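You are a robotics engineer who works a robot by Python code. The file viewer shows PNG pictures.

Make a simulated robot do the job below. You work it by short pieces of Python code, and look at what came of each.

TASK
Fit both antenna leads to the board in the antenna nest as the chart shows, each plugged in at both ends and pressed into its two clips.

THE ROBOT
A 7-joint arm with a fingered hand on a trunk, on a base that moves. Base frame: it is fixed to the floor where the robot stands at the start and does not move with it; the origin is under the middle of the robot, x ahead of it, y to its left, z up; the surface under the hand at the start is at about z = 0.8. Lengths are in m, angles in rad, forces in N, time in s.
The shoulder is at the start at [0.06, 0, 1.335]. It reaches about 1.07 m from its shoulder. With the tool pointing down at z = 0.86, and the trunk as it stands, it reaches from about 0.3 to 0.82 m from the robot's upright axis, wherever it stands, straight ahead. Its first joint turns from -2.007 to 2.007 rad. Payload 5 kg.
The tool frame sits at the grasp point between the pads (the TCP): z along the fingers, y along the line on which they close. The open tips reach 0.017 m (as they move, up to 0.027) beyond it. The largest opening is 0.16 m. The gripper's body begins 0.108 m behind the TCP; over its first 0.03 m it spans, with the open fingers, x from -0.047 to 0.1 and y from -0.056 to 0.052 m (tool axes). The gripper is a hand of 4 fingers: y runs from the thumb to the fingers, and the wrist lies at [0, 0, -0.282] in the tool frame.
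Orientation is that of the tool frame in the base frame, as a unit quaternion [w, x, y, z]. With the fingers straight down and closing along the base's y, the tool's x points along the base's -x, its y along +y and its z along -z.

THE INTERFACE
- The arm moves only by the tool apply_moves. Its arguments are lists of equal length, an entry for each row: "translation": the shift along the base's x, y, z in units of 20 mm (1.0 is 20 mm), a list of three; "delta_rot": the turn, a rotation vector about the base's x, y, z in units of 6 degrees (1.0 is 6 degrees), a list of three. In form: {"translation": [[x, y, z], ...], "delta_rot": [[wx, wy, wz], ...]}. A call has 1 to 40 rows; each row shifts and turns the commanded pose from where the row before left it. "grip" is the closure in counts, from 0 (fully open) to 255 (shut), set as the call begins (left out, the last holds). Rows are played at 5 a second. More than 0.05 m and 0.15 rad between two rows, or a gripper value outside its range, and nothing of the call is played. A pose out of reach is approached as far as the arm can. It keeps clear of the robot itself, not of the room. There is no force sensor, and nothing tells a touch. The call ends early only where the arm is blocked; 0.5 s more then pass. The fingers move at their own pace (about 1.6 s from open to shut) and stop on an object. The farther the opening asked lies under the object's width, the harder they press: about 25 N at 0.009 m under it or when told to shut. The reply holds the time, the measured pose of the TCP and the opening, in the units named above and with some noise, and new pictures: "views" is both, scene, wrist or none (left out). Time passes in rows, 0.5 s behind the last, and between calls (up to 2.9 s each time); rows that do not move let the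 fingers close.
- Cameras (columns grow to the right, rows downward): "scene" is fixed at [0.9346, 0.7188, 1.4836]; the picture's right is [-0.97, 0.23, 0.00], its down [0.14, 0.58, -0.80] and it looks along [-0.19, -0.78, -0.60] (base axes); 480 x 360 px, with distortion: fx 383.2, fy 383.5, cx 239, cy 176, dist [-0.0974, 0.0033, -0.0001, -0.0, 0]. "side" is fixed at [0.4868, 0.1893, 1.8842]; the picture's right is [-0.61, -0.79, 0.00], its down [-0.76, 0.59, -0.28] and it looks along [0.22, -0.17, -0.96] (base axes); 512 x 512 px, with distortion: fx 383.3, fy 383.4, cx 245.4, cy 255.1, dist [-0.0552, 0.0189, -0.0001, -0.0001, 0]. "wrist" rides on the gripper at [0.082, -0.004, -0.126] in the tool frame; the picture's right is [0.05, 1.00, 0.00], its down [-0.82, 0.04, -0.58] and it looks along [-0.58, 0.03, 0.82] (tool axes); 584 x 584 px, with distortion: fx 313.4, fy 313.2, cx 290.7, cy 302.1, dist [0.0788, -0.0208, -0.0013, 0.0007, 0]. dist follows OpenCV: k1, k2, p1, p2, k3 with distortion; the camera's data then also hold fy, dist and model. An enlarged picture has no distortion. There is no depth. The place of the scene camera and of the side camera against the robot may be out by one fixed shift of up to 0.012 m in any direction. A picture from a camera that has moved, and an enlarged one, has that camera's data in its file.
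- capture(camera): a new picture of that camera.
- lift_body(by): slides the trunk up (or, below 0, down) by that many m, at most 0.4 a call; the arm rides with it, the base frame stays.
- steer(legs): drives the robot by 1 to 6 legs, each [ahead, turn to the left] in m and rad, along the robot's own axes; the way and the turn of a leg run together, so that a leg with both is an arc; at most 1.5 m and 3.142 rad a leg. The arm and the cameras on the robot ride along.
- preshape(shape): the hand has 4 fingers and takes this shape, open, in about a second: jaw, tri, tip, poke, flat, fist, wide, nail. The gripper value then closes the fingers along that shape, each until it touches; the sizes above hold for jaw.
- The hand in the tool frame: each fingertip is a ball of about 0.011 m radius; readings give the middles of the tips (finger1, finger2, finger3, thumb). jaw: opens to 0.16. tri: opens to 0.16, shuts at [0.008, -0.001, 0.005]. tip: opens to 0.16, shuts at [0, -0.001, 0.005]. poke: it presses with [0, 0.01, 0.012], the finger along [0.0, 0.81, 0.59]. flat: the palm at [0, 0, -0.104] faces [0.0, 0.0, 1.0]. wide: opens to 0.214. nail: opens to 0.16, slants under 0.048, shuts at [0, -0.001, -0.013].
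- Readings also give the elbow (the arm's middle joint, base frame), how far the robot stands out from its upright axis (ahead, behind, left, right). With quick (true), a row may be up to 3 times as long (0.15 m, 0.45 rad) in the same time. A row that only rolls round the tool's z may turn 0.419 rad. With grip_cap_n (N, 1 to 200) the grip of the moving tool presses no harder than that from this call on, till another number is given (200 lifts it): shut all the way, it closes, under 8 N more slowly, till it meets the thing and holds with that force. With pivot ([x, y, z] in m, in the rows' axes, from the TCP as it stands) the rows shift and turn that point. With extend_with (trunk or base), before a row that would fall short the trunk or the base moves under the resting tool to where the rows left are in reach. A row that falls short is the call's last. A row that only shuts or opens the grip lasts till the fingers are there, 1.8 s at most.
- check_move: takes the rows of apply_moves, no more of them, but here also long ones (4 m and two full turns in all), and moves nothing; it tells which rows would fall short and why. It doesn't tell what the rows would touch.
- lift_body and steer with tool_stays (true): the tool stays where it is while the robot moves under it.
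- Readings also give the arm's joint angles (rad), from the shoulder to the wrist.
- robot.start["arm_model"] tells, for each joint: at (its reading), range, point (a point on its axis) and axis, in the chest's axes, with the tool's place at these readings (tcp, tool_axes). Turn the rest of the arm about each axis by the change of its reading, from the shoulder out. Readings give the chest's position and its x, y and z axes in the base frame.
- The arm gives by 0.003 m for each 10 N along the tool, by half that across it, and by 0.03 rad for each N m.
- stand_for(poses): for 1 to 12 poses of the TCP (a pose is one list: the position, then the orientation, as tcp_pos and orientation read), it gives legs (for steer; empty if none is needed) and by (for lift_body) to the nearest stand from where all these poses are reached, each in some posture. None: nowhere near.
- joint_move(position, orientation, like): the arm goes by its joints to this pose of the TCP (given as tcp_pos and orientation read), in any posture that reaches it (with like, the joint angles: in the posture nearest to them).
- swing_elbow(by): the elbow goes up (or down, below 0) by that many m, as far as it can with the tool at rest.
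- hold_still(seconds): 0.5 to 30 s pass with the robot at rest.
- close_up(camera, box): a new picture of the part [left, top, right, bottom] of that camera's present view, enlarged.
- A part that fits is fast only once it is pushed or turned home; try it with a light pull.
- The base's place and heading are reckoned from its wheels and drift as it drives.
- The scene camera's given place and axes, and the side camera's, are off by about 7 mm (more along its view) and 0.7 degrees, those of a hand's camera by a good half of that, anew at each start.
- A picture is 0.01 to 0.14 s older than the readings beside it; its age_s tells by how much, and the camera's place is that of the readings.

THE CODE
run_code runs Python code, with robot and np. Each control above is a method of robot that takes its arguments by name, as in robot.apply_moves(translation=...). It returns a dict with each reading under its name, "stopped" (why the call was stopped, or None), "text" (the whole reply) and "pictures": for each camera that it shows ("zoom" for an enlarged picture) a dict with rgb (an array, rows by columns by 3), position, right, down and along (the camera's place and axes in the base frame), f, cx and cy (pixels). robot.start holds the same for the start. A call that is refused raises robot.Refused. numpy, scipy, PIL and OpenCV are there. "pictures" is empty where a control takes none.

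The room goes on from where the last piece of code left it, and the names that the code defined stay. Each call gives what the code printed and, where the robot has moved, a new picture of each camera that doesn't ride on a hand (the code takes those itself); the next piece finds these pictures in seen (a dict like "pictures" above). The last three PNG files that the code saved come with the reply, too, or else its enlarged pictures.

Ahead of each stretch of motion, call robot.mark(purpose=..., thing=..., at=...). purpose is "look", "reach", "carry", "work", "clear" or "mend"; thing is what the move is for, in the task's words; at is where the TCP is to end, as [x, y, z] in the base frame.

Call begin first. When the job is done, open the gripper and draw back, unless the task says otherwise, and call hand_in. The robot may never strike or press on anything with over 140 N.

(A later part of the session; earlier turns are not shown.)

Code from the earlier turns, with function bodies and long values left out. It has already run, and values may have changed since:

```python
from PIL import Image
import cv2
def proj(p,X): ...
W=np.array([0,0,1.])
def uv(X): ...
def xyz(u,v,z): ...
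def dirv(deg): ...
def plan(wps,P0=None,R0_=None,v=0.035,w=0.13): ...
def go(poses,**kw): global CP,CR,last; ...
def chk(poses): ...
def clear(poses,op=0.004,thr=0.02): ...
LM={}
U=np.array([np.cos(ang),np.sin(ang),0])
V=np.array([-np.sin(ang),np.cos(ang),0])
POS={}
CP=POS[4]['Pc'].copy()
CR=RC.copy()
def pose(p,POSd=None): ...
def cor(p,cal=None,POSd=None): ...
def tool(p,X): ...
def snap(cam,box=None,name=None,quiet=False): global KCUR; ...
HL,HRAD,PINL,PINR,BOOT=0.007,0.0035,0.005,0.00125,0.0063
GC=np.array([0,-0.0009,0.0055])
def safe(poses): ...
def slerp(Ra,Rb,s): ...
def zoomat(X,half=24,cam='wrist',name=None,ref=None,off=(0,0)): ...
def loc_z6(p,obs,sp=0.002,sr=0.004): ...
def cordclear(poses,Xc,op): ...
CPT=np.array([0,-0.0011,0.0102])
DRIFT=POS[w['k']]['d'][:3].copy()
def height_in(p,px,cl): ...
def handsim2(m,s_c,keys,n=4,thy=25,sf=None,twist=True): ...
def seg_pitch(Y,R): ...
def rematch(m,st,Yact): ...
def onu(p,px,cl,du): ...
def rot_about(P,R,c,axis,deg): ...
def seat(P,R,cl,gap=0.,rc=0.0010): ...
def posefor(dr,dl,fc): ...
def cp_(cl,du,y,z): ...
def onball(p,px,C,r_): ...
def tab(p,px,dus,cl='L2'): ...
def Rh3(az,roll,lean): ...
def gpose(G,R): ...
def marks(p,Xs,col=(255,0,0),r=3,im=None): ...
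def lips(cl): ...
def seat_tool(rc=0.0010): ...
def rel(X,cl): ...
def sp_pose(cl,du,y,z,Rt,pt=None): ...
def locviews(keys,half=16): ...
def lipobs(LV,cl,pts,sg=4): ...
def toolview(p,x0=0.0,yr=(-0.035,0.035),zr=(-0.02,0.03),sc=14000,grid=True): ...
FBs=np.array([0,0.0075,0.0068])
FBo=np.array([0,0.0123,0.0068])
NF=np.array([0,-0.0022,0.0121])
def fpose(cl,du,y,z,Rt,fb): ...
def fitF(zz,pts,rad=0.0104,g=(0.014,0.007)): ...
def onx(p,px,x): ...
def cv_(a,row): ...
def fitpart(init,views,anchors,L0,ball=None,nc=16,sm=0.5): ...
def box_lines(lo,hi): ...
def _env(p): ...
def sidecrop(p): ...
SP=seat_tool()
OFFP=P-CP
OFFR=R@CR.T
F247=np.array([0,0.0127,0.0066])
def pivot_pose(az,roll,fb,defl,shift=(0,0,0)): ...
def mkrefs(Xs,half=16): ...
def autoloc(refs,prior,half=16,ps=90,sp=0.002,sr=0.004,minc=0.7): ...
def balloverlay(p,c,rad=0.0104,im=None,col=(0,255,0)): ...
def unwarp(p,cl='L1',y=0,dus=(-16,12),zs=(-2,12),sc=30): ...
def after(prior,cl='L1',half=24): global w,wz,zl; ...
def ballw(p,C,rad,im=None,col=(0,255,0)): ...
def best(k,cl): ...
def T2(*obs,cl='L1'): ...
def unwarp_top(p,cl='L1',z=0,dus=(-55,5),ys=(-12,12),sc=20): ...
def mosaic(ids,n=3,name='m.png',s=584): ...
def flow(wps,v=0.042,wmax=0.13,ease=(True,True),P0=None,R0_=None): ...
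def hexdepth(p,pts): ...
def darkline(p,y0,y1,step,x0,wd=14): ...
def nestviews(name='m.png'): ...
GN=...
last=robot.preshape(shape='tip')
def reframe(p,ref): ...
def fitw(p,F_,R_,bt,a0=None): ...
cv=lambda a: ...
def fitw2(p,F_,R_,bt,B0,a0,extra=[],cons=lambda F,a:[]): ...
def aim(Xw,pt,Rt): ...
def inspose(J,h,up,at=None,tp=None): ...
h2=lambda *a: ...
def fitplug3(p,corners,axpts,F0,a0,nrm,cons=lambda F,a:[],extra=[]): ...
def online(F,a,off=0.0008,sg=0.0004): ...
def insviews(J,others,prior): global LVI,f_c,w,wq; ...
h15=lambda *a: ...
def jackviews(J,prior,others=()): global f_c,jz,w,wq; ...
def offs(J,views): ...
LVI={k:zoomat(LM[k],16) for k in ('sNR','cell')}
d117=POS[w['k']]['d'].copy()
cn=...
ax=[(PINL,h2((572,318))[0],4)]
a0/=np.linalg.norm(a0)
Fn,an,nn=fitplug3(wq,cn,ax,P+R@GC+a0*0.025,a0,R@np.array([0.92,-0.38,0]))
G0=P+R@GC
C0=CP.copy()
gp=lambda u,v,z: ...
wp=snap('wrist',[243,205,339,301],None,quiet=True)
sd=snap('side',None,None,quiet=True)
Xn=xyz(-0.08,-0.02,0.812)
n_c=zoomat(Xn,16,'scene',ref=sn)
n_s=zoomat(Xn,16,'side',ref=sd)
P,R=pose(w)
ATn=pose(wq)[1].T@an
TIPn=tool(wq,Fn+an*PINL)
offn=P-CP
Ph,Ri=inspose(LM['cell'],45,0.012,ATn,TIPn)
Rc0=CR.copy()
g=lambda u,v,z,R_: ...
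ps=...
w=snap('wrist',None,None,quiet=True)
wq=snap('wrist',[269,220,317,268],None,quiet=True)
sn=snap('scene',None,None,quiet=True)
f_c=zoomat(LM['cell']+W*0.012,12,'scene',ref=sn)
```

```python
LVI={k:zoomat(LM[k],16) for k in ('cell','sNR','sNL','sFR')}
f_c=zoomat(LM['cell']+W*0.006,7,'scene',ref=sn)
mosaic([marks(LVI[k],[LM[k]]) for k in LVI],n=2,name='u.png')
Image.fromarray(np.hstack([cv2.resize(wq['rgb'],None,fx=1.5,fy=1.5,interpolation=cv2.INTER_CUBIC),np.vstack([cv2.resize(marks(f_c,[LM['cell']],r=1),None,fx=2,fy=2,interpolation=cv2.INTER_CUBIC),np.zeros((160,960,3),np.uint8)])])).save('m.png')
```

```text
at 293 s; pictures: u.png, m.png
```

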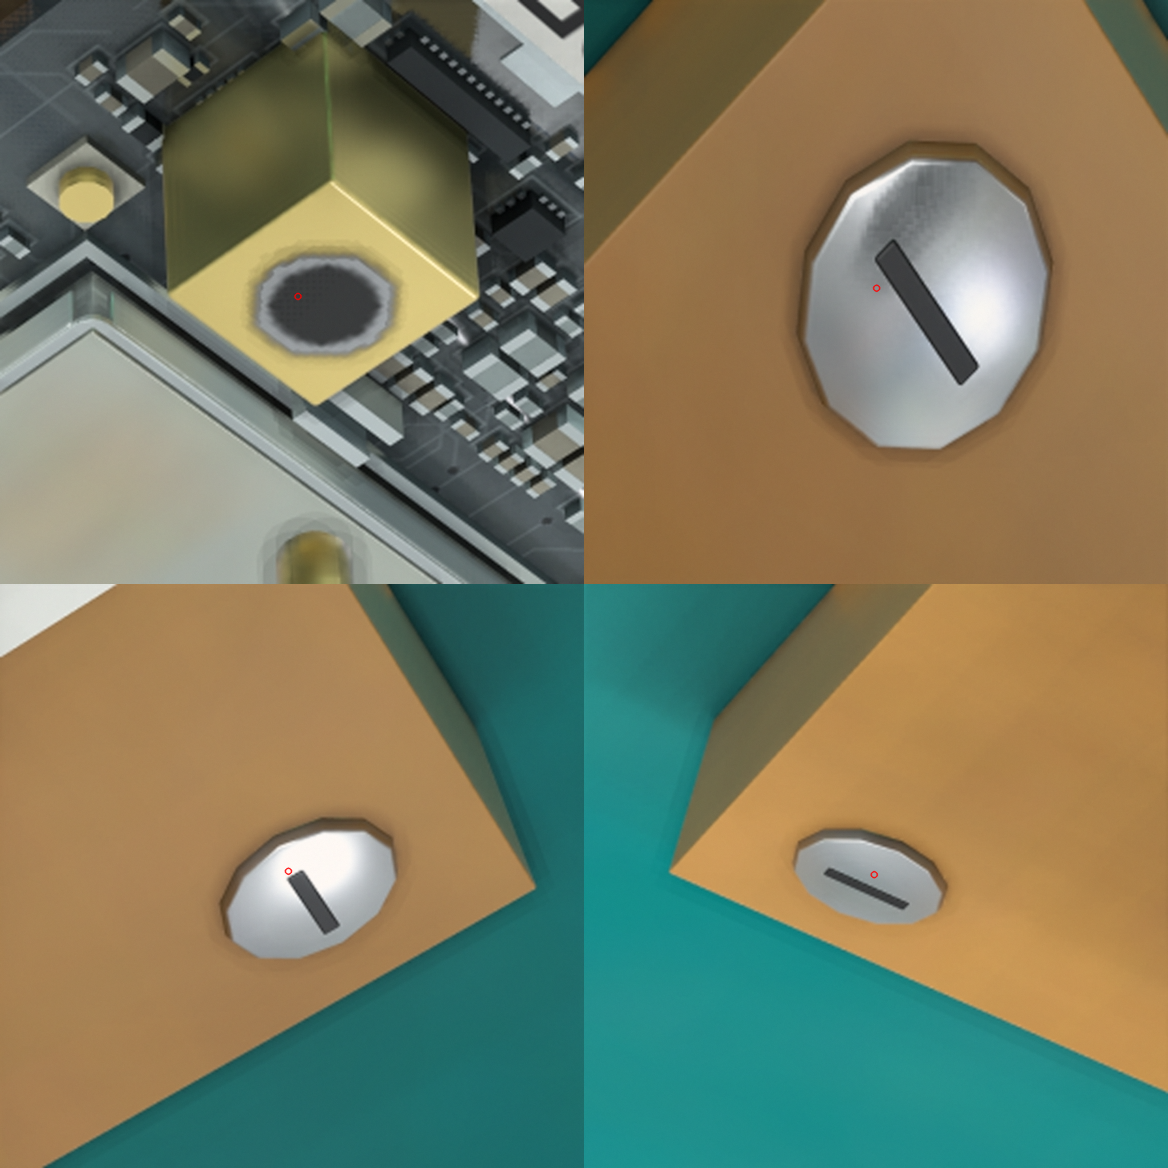

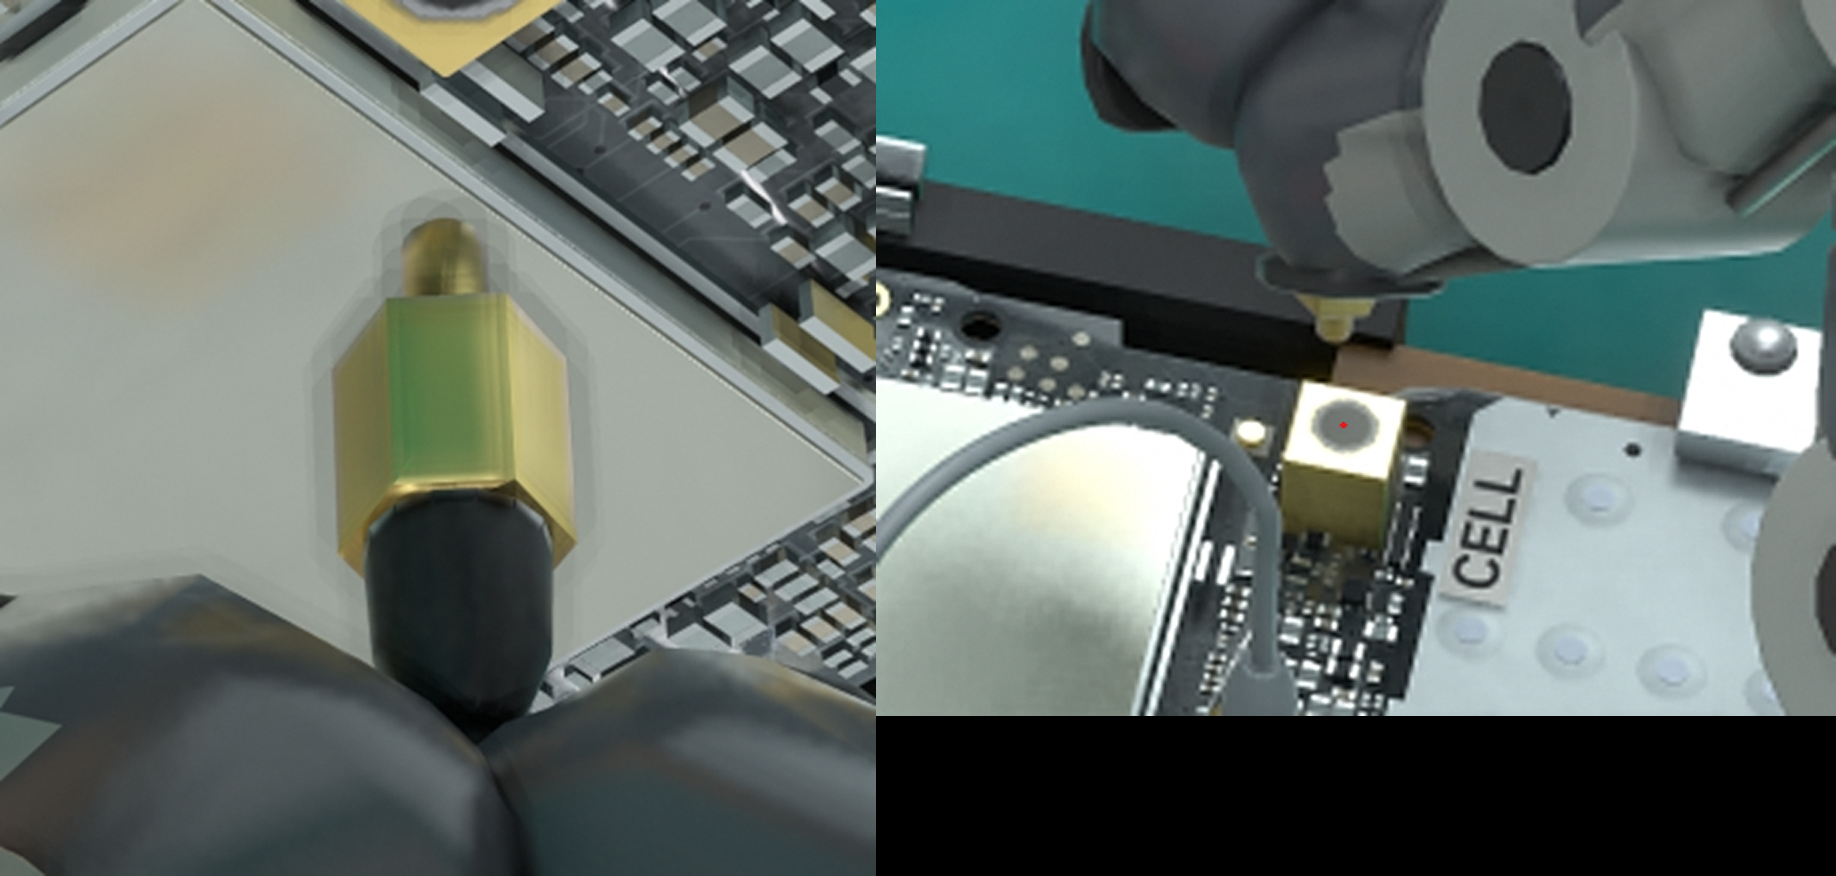

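```python
loc_z6(w,[(LM['cell'],(324,305),LVI['cell'],1.5),(LM['sNR'],(343,312),LVI['sNR'],10),(LM['sNL'],(314,319),LVI['sNL'],8),(LM['sFR'],(282,304),LVI['sFR'],8)])
d119=POS[w['k']]['d'].copy();P,R=pose(w)
cn=[(0,0,h15((386,298))[0]),(0,60,h15((506,294))[0]),(0,-60,h15((333,371))[0]),(0,120,h15((566,358))[0]),(1,0,h15((393,482))[0]),(1,60,h15((514,478))[0]),(1,-60,h15((339,553))[0]),(1,120,h15((575,540))[0])]
ax=[(PINL,h15((444,246))[0],4)]
ds=np.array([(1346-876)/2,426/2])-proj(cor(f_c),LM['cell']);print(ds)
ex=[(f_c,PINL,np.array([(1335-876)/2,331/2])-ds,1.0)]
Fn,an,nn=fitplug3(wq,cn,ax,P+R@TIPn-R@ATn*PINL,R@ATn,R@np.array([0.85,-0.52,0]),extra=ex)
tip=Fn+an*PINL;print('tip - hole',((uv(tip)-uv(LM['cell']))*1e3).round(2),'tilt',np.degrees(np.arccos(-an[2])))
```

```text
loc [-0.9   0.25 -0.12 -2.52  5.34  5.61] [ 0.1  0.5 -0.4 -1.2 -0.9 -0.9  0.9 -0.9]
[1.7315 0.9686]
res [ 0.3  0.6 -0.4 -0.5 -0.2 -0.3  0.3  0.4 -0.1  0.5  0.  -0.7 -0.6 -0.2  0.8  0.4  0.1 -0.7 -0.2 -0. ]
  tip tool [13.1 -1.3 31.7] axis [ 0.421 -0.052  0.906] tip [ 0.0012 -0.0157  0.8639] az 110.4 droop 89.3
tip - hole [ 1.28  0.28 10.21] tilt 0.6667816726914139
at 293 s; pictures: none, as the robot has not moved
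```

```python
TIPt=tool(w,tip);ATf=R.T@an
go(plan([(CP+LM['cell']+W*0.0014-tip,CR.copy(),0.003)]))
jackviews('cell',d119)
```

```text
t 294.2 stopped None uv [-0.0011 -0.0166  0.8908] err mm [-1.2  2.2  1.1] deg [-0.28 -0.15  0.33]
 open 0.0 tips [[0.0296, 0.1, 0.0018], [0.0001, 0.0061, 0.0065], [-0.0303, 0.1007, 0.002], [-0.0008, -0.0089, 0.0049]] q [-0.604, 1.154, -0.634, 2.407, -0.379, -1.171, -0.532] elbow [-0.15  0.1   1.47]
pose 120 reading-chain [-1.2  2.2  1.1] cam-chain [-1.5  2.3 -0.8] [-0.28 -0.15  0.33]
model: hole [434.4491 367.6915] tip [445.2987 419.1838] scene hole [1342.537   394.6627]
at 294 s; pictures: scene, side, m.png
```

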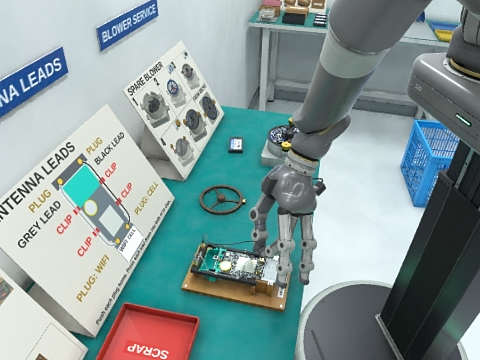

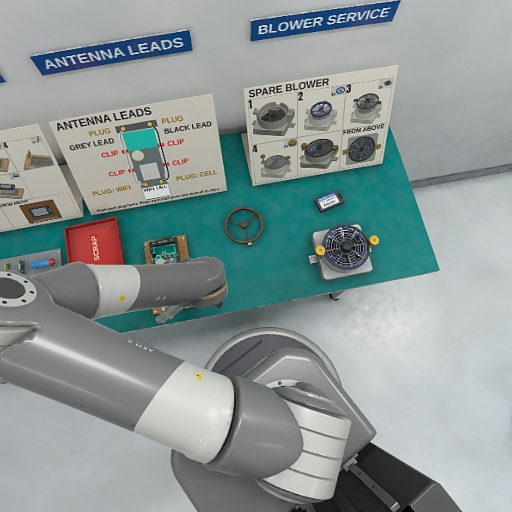

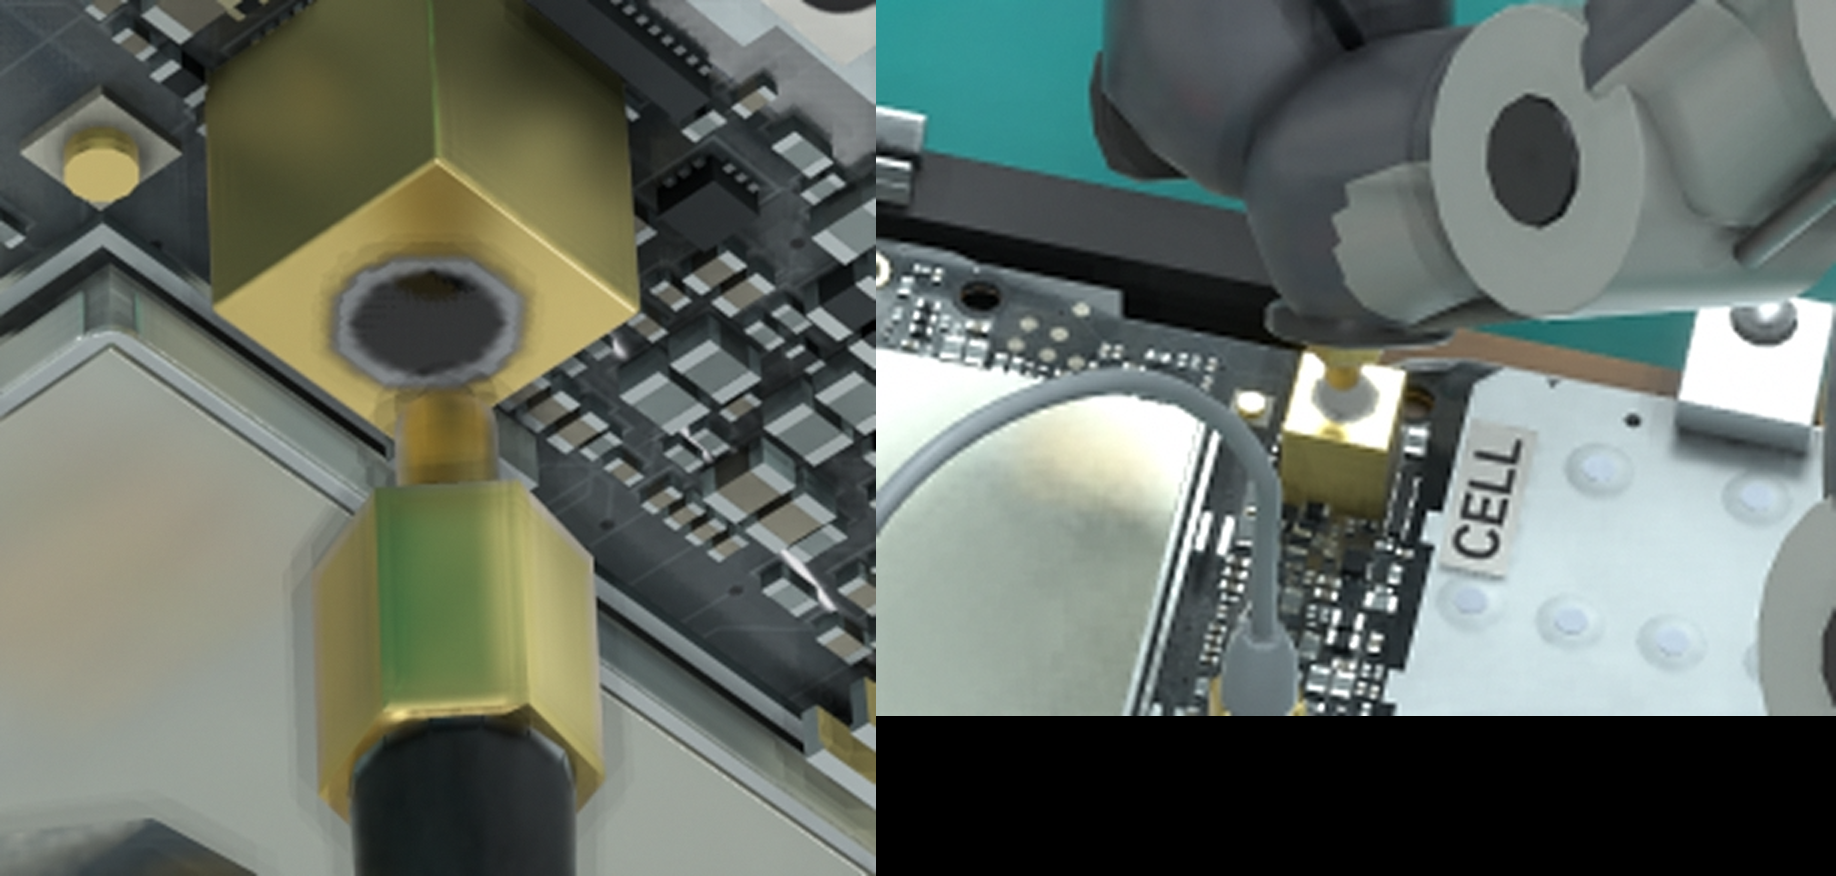

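```python
o=offs('cell',[(wq,1.5,(428,323),(445,420),3),(f_c,2,(1346,396),(1345,378),2)])
```

```text
tip - hole (u,v,z) mm [0.13 0.64 2.7 ] res [ 0.2 -0.1 -0.3 -0.3]
at 294 s; pictures: none, as the robot has not moved
```

```python
robot.mark(purpose='work',thing='black lead, near plug into the CELL jack',at=[float(x) for x in CP-W*0.007-DRIFT])
P1=CP-U*0.00013-V*0.00064-W*0.0012
go(plan([(P1,CR.copy(),0.0008),(P1-W*0.0054,CR.copy(),0.0011)]))
jackviews('cell',d119)
```

```text
t 295.9 stopped None uv [ 0.0007 -0.0184  0.8848] err mm [0.  0.3 1.7] deg [-0.16 -0.16  0.37]
 open 0.0 tips [[0.0296, 0.1, 0.0018], [0.0001, 0.0061, 0.0065], [-0.0303, 0.1007, 0.002], [-0.0008, -0.0089, 0.0049]] q [-0.595, 1.169, -0.623, 2.396, -0.367, -1.176, -0.538] elbow [-0.15  0.1   1.46]
pose 121 reading-chain [0.  0.3 1.7] cam-chain [-1.9  2.3  2.4] [-0.16 -0.16  0.37]
model: hole [428.8923 365.2717] tip [401.2344 224.7708] scene hole [1342.537   394.6627]
at 296 s; pictures: scene, side, m.png
```

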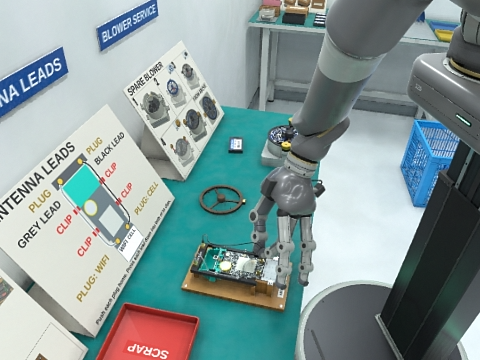

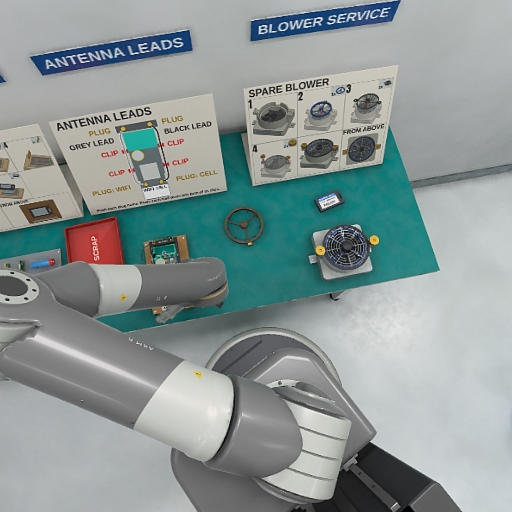

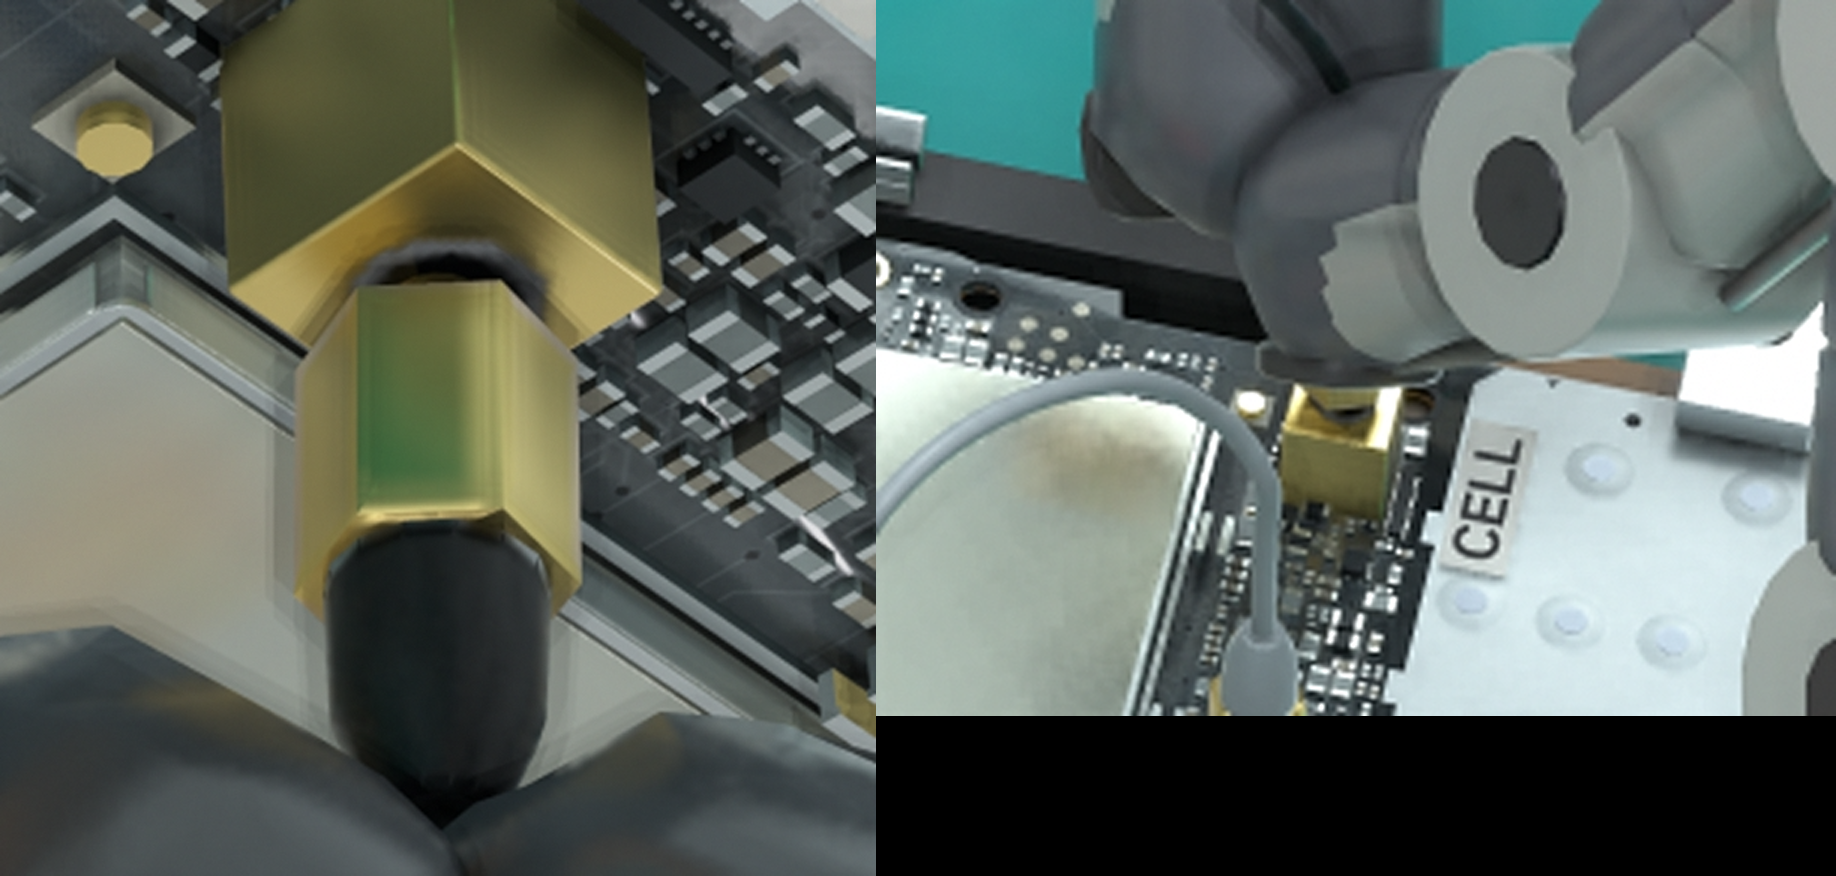

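```python
Pfeed=CP.copy()
go(plan([(CP-W*0.004+dirv(135)*0.0005,CR.copy(),0.001)]))
jackviews('cell',d119)
```

```text
t 297.3 stopped None uv [-0.0005 -0.0175  0.8826] err mm [-0.5  1.2  3.5] deg [-0.16 -0.16  0.37]
 open 0.0 tips [[0.0294, 0.1049, -0.0005], [0.0001, 0.0061, 0.0065], [-0.0293, 0.1043, 0.0], [0.0008, -0.0078, 0.0049]] q [-0.592, 1.176, -0.618, 2.393, -0.356, -1.18, -0.543] elbow [-0.14  0.1   1.46]
pose 122 reading-chain [-0.5  1.2  3.5] cam-chain [-1.8  2.6  2.7] [-0.16 -0.16  0.37]
model: hole [426.994  367.8778] tip [423.7344 115.1208] scene hole [1342.537   394.6627]
at 297 s; pictures: scene, side, m.png
```

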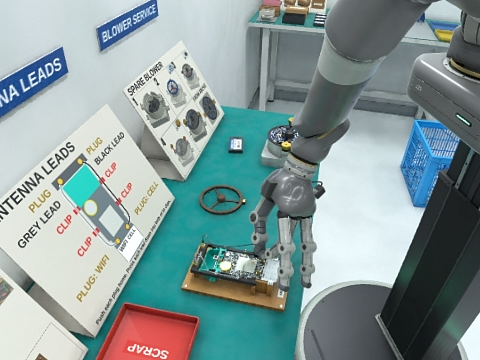

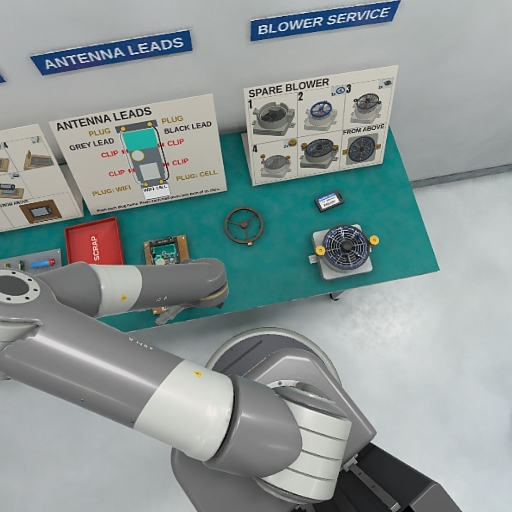

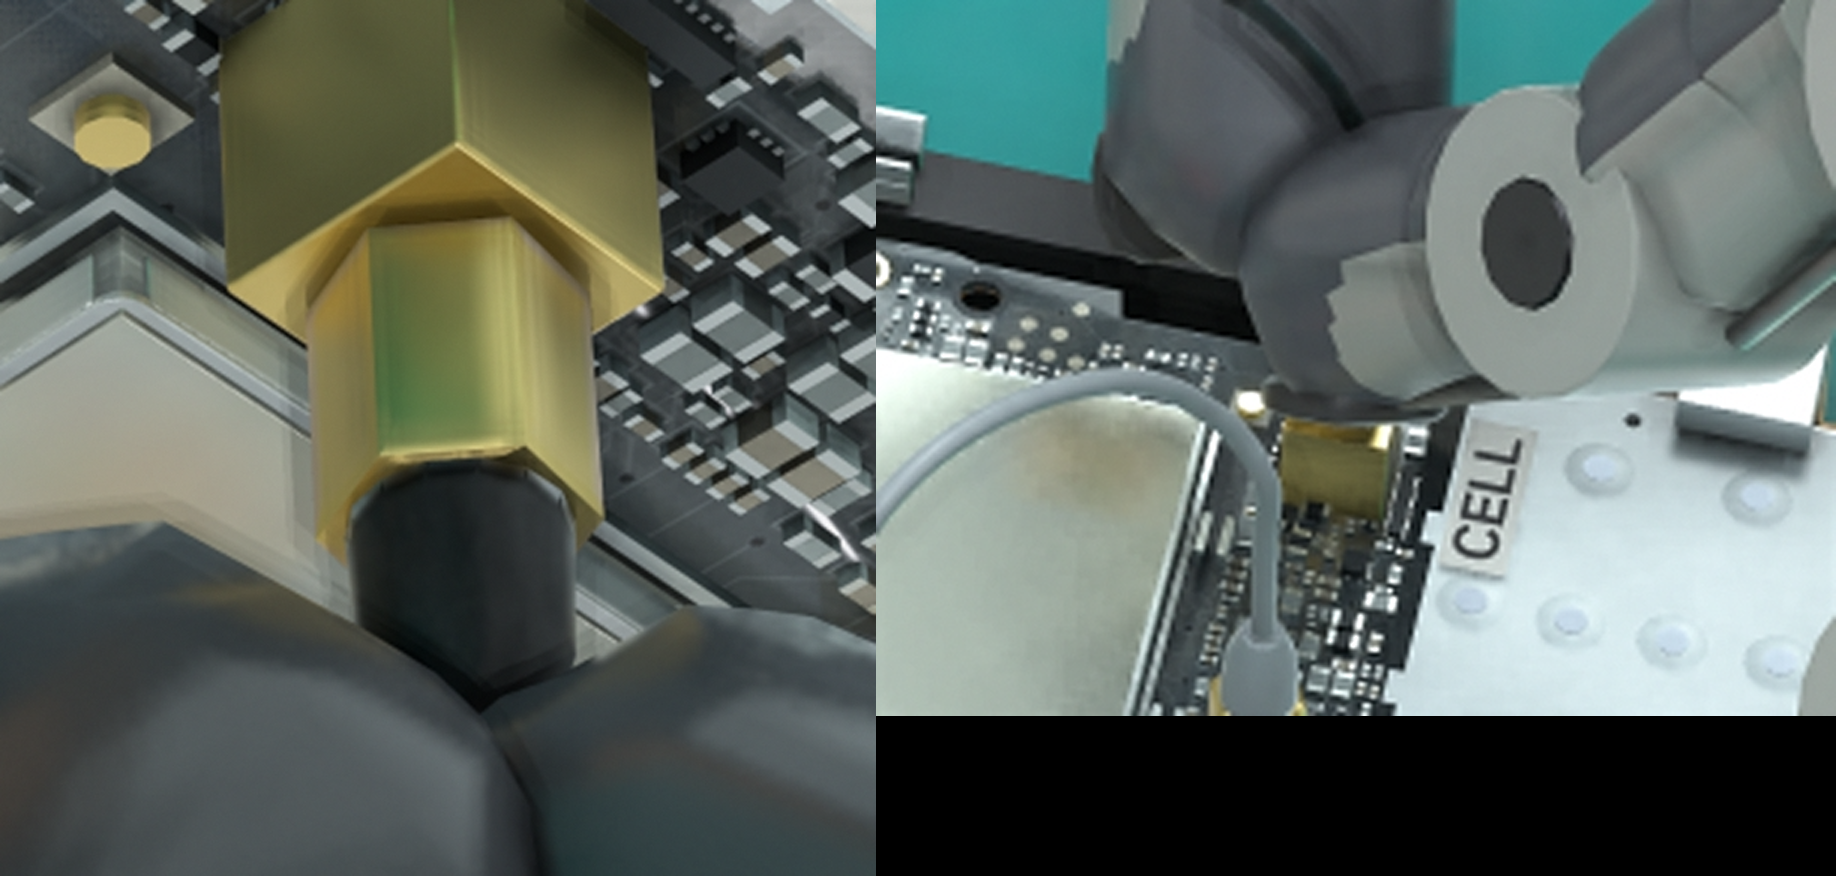

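```python
import inspect
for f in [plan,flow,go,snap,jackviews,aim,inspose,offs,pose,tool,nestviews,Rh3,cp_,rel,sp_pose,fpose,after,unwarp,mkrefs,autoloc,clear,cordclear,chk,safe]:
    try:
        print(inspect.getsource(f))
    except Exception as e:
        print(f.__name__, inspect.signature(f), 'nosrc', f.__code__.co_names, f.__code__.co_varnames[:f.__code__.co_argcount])
print(pose())
print('Pfeed',Pfeed, 'd119',d119)
print('GC',GC,'CPT',CPT,'SP',SP,'F247',F247,'FBs',FBs,'FBo',FBo,'NF',NF)
print('OFFP',OFFP,'OFFR',OFFR,'DRIFT',DRIFT)
```

```text
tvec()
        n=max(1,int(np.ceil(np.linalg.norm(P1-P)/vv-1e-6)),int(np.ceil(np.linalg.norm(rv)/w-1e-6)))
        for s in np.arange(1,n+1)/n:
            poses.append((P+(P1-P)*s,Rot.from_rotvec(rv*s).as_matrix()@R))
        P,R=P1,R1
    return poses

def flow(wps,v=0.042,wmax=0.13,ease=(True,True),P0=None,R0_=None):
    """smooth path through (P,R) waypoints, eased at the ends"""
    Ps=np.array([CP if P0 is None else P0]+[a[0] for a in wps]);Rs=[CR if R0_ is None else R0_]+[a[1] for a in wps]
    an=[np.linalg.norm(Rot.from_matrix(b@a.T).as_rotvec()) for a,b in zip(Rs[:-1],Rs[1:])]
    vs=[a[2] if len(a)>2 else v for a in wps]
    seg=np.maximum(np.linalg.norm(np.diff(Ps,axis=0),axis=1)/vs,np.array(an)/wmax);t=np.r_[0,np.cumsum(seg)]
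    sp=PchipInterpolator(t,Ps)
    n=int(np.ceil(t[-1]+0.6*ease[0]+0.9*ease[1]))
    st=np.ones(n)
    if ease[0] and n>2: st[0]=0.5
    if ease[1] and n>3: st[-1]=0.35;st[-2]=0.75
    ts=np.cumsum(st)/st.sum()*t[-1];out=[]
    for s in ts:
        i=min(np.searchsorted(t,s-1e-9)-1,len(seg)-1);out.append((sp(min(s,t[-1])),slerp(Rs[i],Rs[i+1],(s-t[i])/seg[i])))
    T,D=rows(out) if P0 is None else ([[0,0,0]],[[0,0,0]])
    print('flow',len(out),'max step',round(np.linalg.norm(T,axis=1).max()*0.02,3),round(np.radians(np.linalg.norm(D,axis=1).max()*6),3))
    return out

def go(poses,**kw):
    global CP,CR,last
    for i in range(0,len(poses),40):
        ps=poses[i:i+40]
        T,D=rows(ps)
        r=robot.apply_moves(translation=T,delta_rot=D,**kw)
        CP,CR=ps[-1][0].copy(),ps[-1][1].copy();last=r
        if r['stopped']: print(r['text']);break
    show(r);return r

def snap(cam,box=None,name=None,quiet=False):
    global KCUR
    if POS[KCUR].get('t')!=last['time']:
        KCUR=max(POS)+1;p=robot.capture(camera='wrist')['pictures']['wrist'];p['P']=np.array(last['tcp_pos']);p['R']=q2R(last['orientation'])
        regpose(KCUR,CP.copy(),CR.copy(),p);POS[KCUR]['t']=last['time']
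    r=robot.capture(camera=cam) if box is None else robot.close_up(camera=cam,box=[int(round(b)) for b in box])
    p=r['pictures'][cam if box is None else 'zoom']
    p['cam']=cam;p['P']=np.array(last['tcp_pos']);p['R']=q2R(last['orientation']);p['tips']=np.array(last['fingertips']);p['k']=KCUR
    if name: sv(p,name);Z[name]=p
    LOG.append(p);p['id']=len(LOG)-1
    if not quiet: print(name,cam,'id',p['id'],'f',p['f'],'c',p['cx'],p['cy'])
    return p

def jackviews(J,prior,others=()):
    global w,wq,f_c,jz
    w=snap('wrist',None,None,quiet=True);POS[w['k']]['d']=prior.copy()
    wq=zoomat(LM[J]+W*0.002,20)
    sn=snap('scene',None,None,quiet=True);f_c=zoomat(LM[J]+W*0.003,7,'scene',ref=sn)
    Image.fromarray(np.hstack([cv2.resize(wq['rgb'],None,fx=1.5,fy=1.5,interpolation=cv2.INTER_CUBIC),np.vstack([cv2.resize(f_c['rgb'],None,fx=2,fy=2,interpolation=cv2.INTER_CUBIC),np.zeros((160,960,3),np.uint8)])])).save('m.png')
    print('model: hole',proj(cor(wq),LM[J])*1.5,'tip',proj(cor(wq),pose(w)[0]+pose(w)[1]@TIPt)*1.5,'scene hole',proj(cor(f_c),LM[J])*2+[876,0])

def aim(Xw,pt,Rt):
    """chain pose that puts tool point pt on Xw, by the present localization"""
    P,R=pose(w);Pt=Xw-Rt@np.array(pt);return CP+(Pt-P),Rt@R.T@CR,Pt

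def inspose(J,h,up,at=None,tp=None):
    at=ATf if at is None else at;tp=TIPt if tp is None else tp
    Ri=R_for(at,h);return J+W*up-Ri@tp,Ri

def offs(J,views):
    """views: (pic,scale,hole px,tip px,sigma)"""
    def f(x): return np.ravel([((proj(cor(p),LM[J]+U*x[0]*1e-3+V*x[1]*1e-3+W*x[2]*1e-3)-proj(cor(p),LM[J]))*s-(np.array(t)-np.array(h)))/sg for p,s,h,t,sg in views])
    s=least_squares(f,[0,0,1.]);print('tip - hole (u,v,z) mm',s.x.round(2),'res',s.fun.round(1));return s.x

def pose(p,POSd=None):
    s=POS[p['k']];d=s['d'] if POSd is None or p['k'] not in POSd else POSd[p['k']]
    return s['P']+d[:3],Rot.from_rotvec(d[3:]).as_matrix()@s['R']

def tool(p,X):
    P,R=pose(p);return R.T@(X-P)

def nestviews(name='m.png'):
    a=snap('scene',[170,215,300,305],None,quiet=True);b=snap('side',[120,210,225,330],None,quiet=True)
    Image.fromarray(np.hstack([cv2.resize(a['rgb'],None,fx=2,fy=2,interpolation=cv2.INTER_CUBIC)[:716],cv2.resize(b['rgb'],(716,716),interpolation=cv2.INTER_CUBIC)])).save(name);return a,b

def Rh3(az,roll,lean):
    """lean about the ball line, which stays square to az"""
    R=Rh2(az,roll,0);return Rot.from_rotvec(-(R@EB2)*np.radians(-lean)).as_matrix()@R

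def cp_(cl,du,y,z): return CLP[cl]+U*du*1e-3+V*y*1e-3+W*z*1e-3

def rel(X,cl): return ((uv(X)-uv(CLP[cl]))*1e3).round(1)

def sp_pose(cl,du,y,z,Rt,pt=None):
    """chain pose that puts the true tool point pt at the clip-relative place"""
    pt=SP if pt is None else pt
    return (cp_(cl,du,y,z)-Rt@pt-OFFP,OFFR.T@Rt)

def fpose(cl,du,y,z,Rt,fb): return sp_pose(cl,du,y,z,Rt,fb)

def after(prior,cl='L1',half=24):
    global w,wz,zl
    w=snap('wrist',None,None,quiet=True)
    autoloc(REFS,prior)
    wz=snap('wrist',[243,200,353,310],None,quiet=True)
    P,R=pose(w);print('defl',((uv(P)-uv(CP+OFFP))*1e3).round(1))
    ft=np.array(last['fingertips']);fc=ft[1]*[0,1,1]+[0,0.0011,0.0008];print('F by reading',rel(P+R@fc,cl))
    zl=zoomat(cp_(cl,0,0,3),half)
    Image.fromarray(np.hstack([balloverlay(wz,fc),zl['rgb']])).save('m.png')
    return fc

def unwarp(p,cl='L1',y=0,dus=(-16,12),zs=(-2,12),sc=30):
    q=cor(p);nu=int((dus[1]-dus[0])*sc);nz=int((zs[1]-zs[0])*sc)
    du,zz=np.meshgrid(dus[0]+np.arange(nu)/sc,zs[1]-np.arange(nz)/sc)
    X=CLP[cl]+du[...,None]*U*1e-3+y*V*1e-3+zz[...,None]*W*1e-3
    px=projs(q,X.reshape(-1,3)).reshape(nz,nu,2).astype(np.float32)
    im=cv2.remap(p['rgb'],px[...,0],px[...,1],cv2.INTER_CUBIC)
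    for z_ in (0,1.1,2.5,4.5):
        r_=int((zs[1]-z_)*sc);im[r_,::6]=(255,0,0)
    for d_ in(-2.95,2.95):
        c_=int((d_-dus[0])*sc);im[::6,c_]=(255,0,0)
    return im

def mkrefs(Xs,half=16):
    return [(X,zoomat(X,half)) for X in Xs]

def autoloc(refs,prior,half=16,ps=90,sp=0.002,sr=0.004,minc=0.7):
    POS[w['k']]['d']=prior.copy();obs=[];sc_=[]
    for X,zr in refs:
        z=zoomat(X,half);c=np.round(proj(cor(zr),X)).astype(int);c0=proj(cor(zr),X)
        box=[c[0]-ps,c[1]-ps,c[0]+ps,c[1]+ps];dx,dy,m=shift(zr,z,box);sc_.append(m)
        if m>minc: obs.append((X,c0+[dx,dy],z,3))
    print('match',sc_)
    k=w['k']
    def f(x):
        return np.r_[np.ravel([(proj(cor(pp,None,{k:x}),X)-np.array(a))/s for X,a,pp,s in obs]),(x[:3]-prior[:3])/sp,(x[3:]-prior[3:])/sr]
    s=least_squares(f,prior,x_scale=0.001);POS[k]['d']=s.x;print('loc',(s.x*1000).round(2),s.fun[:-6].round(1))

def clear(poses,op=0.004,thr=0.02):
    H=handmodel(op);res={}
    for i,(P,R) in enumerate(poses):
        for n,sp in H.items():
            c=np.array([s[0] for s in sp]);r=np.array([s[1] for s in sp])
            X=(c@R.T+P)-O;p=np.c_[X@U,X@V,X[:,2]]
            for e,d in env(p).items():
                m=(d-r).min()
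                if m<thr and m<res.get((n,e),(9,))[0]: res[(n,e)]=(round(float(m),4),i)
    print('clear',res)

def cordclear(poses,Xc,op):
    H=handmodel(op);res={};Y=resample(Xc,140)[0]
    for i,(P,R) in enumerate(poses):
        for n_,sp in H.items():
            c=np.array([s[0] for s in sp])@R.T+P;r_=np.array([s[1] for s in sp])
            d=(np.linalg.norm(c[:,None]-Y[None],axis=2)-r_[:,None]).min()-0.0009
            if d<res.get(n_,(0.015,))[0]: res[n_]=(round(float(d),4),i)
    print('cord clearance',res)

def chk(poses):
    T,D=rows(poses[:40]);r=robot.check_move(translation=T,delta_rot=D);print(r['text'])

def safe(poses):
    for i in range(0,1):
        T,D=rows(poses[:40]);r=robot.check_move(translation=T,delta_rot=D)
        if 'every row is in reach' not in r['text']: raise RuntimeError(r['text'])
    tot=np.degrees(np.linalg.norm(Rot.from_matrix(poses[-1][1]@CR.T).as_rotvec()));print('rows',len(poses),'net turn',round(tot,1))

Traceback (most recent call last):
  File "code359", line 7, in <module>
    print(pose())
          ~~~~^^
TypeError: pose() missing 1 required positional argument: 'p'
at 297 s; pictures: none, as the robot has not moved
```

```python
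print('CP',CP,uv(CP));print('Pfeed',Pfeed,uv(Pfeed) if np.ndim(Pfeed)==1 and len(Pfeed)==3 else None, 'd119',d119)
print('GC',GC,'CPT',CPT,'SP',SP,'F247',F247,'FBs',FBs,'FBo',FBo,'NF',NF)
print('OFFP',OFFP,'OFFR',OFFR,'DRIFT',DRIFT)
print(last['text'])
print(CR)
jackviews('cell',d119)
a,b=nestviews('n.png')
```

```text
CP [0.7662 0.2087 0.8791] [ 0.0005 -0.0183  0.8791]
Pfeed [0.7664 0.2083 0.8831] [ 0.0009 -0.0187  0.8831] d119 [-0.0009  0.0002 -0.0001 -0.0025  0.0053  0.0056]
GC [ 0.     -0.0009  0.0055] CPT [ 0.     -0.0011  0.0102] SP [ 0.     -0.      0.0137] F247 [0.     0.0127 0.0066] FBs [0.     0.0075 0.0068] FBo [0.     0.0123 0.0068] NF [ 0.     -0.0022  0.0121]
OFFP [ 0.0014  0.0016 -0.0008] OFFR [[ 1.     -0.0061 -0.0052]
 [ 0.0061  1.      0.003 ]
 [ 0.0052 -0.0031  1.    ]] DRIFT [-0.006   0.0036  0.0002]
time: 297.3
tcp_pos: [0.7717, 0.2064, 0.8824]
orientation: [0.214, -0.148, 0.963, 0.065]
opening: 0.0
shape: tip
fingertips: [[0.0294, 0.1049, -0.0005], [0.0001, 0.0061, 0.0065], [-0.0293, 0.1043, 0.0], [0.0008, -0.0078, 0.0049]]
joint angles: [-0.592, 1.176, -0.618, 2.393, -0.356, -1.18, -0.543]
elbow: [0.6929, 0.3793, 1.459]
joints allow a turn about the tool's z of: [6.283, -2.269]
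trunk travel left (down, up): [-0.949, 0.041]
robot x, y, heading: [0.3086, 0.1957, -0.017]
stands out: [0.486, 0.302, 0.345, 0.345]
chest position: [0.3098, 0.1977, 1.3397]
chest axes: [[0.9999, -0.0166, 0.0002], [0.0166, 0.9999, -0.0001], [-0.0002, 0.0001, 1.0]]
[[-0.8673 -0.3067  0.392 ]
 [-0.2505  0.9496  0.1886]
 [-0.43    0.0654 -0.9004]]
model: hole [426.994  367.8778] tip [423.7344 115.1208] scene hole [1342.537   394.6627]
at 297 s; pictures: m.png, n.png
```

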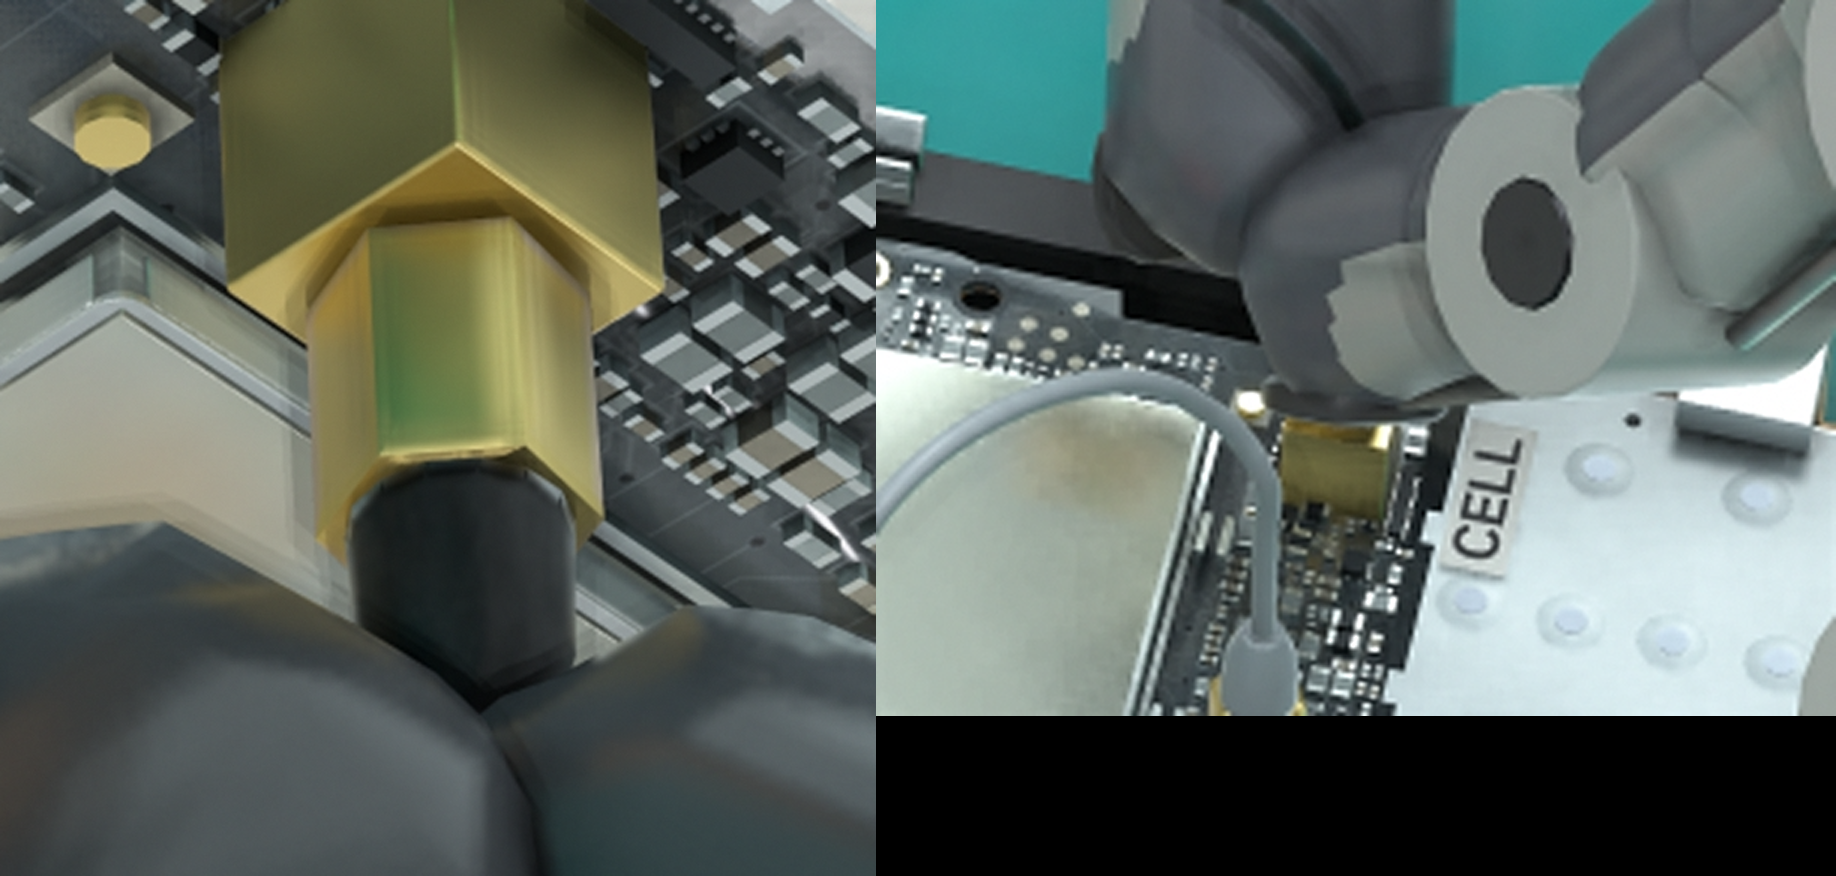

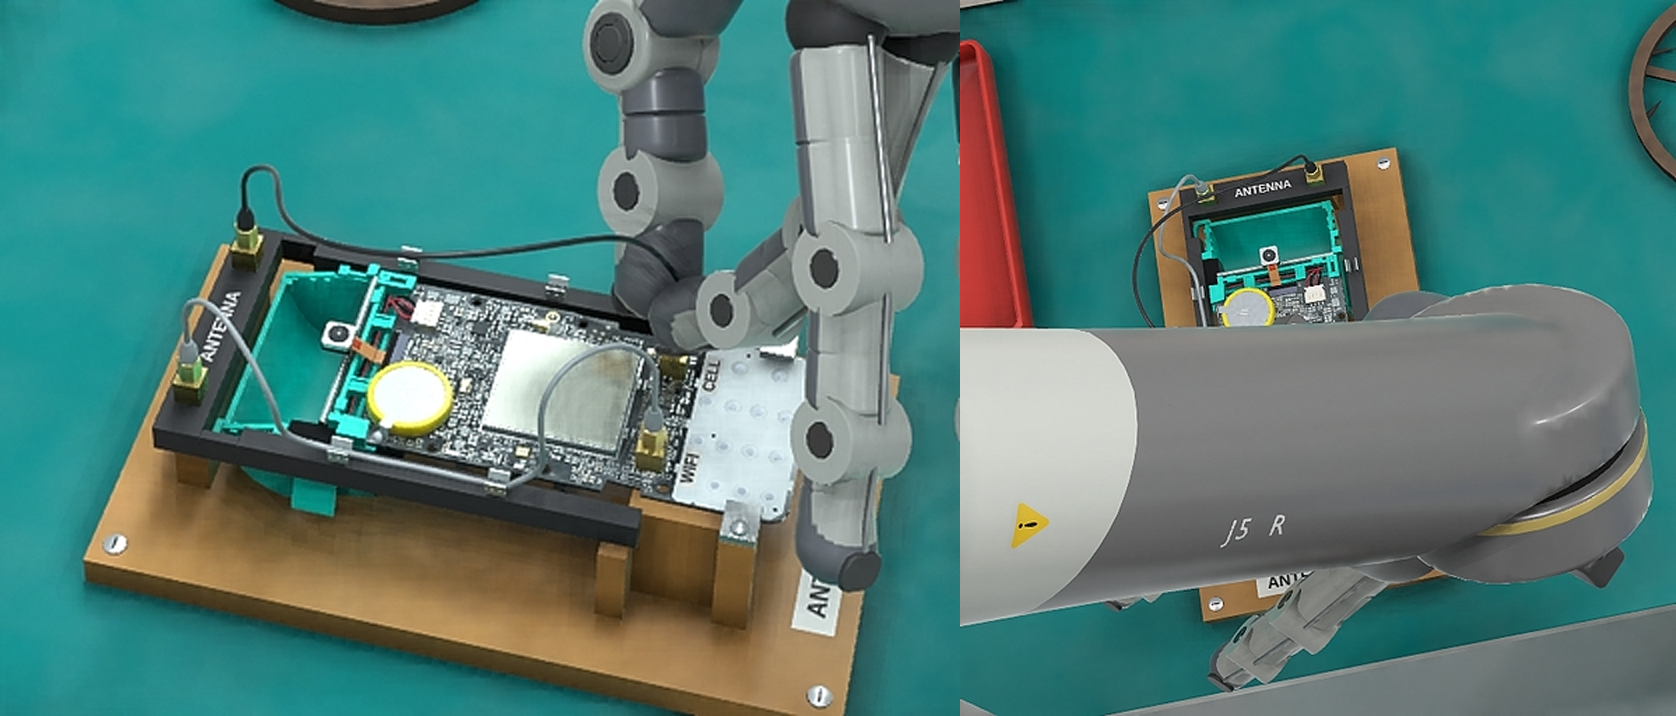

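```python
robot.mark(purpose='work',thing='black lead plug in the CELL jack: push home',at=list(map(float,CP-W*0.002)))
go([(CP-W*0.001,CR),(CP-W*0.002,CR),(CP-W*0.002,CR)])
jackviews('cell',d119)
```

```text
t 298.0 stopped None uv [-0.0004 -0.0173  0.8803] err mm [-0.3  1.3  3.2] deg [-0.15 -0.27  0.37]
 open 0.0 tips [[0.0299, 0.1007, 0.0021], [0.0001, 0.0061, 0.0065], [-0.0296, 0.1004, 0.0027], [0.0006, -0.0081, 0.004]] q [-0.592, 1.178, -0.616, 2.391, -0.354, -1.182, -0.543] elbow [-0.14  0.1   1.46]
pose 123 reading-chain [-0.3  1.3  3.2] cam-chain [-2.1  2.6  3.3] [-0.15 -0.27  0.37]
model: hole [429.7754 364.4767] tip [423.7344  50.3208] scene hole [1342.537   394.6627]
at 298 s; pictures: scene, side, m.png
```

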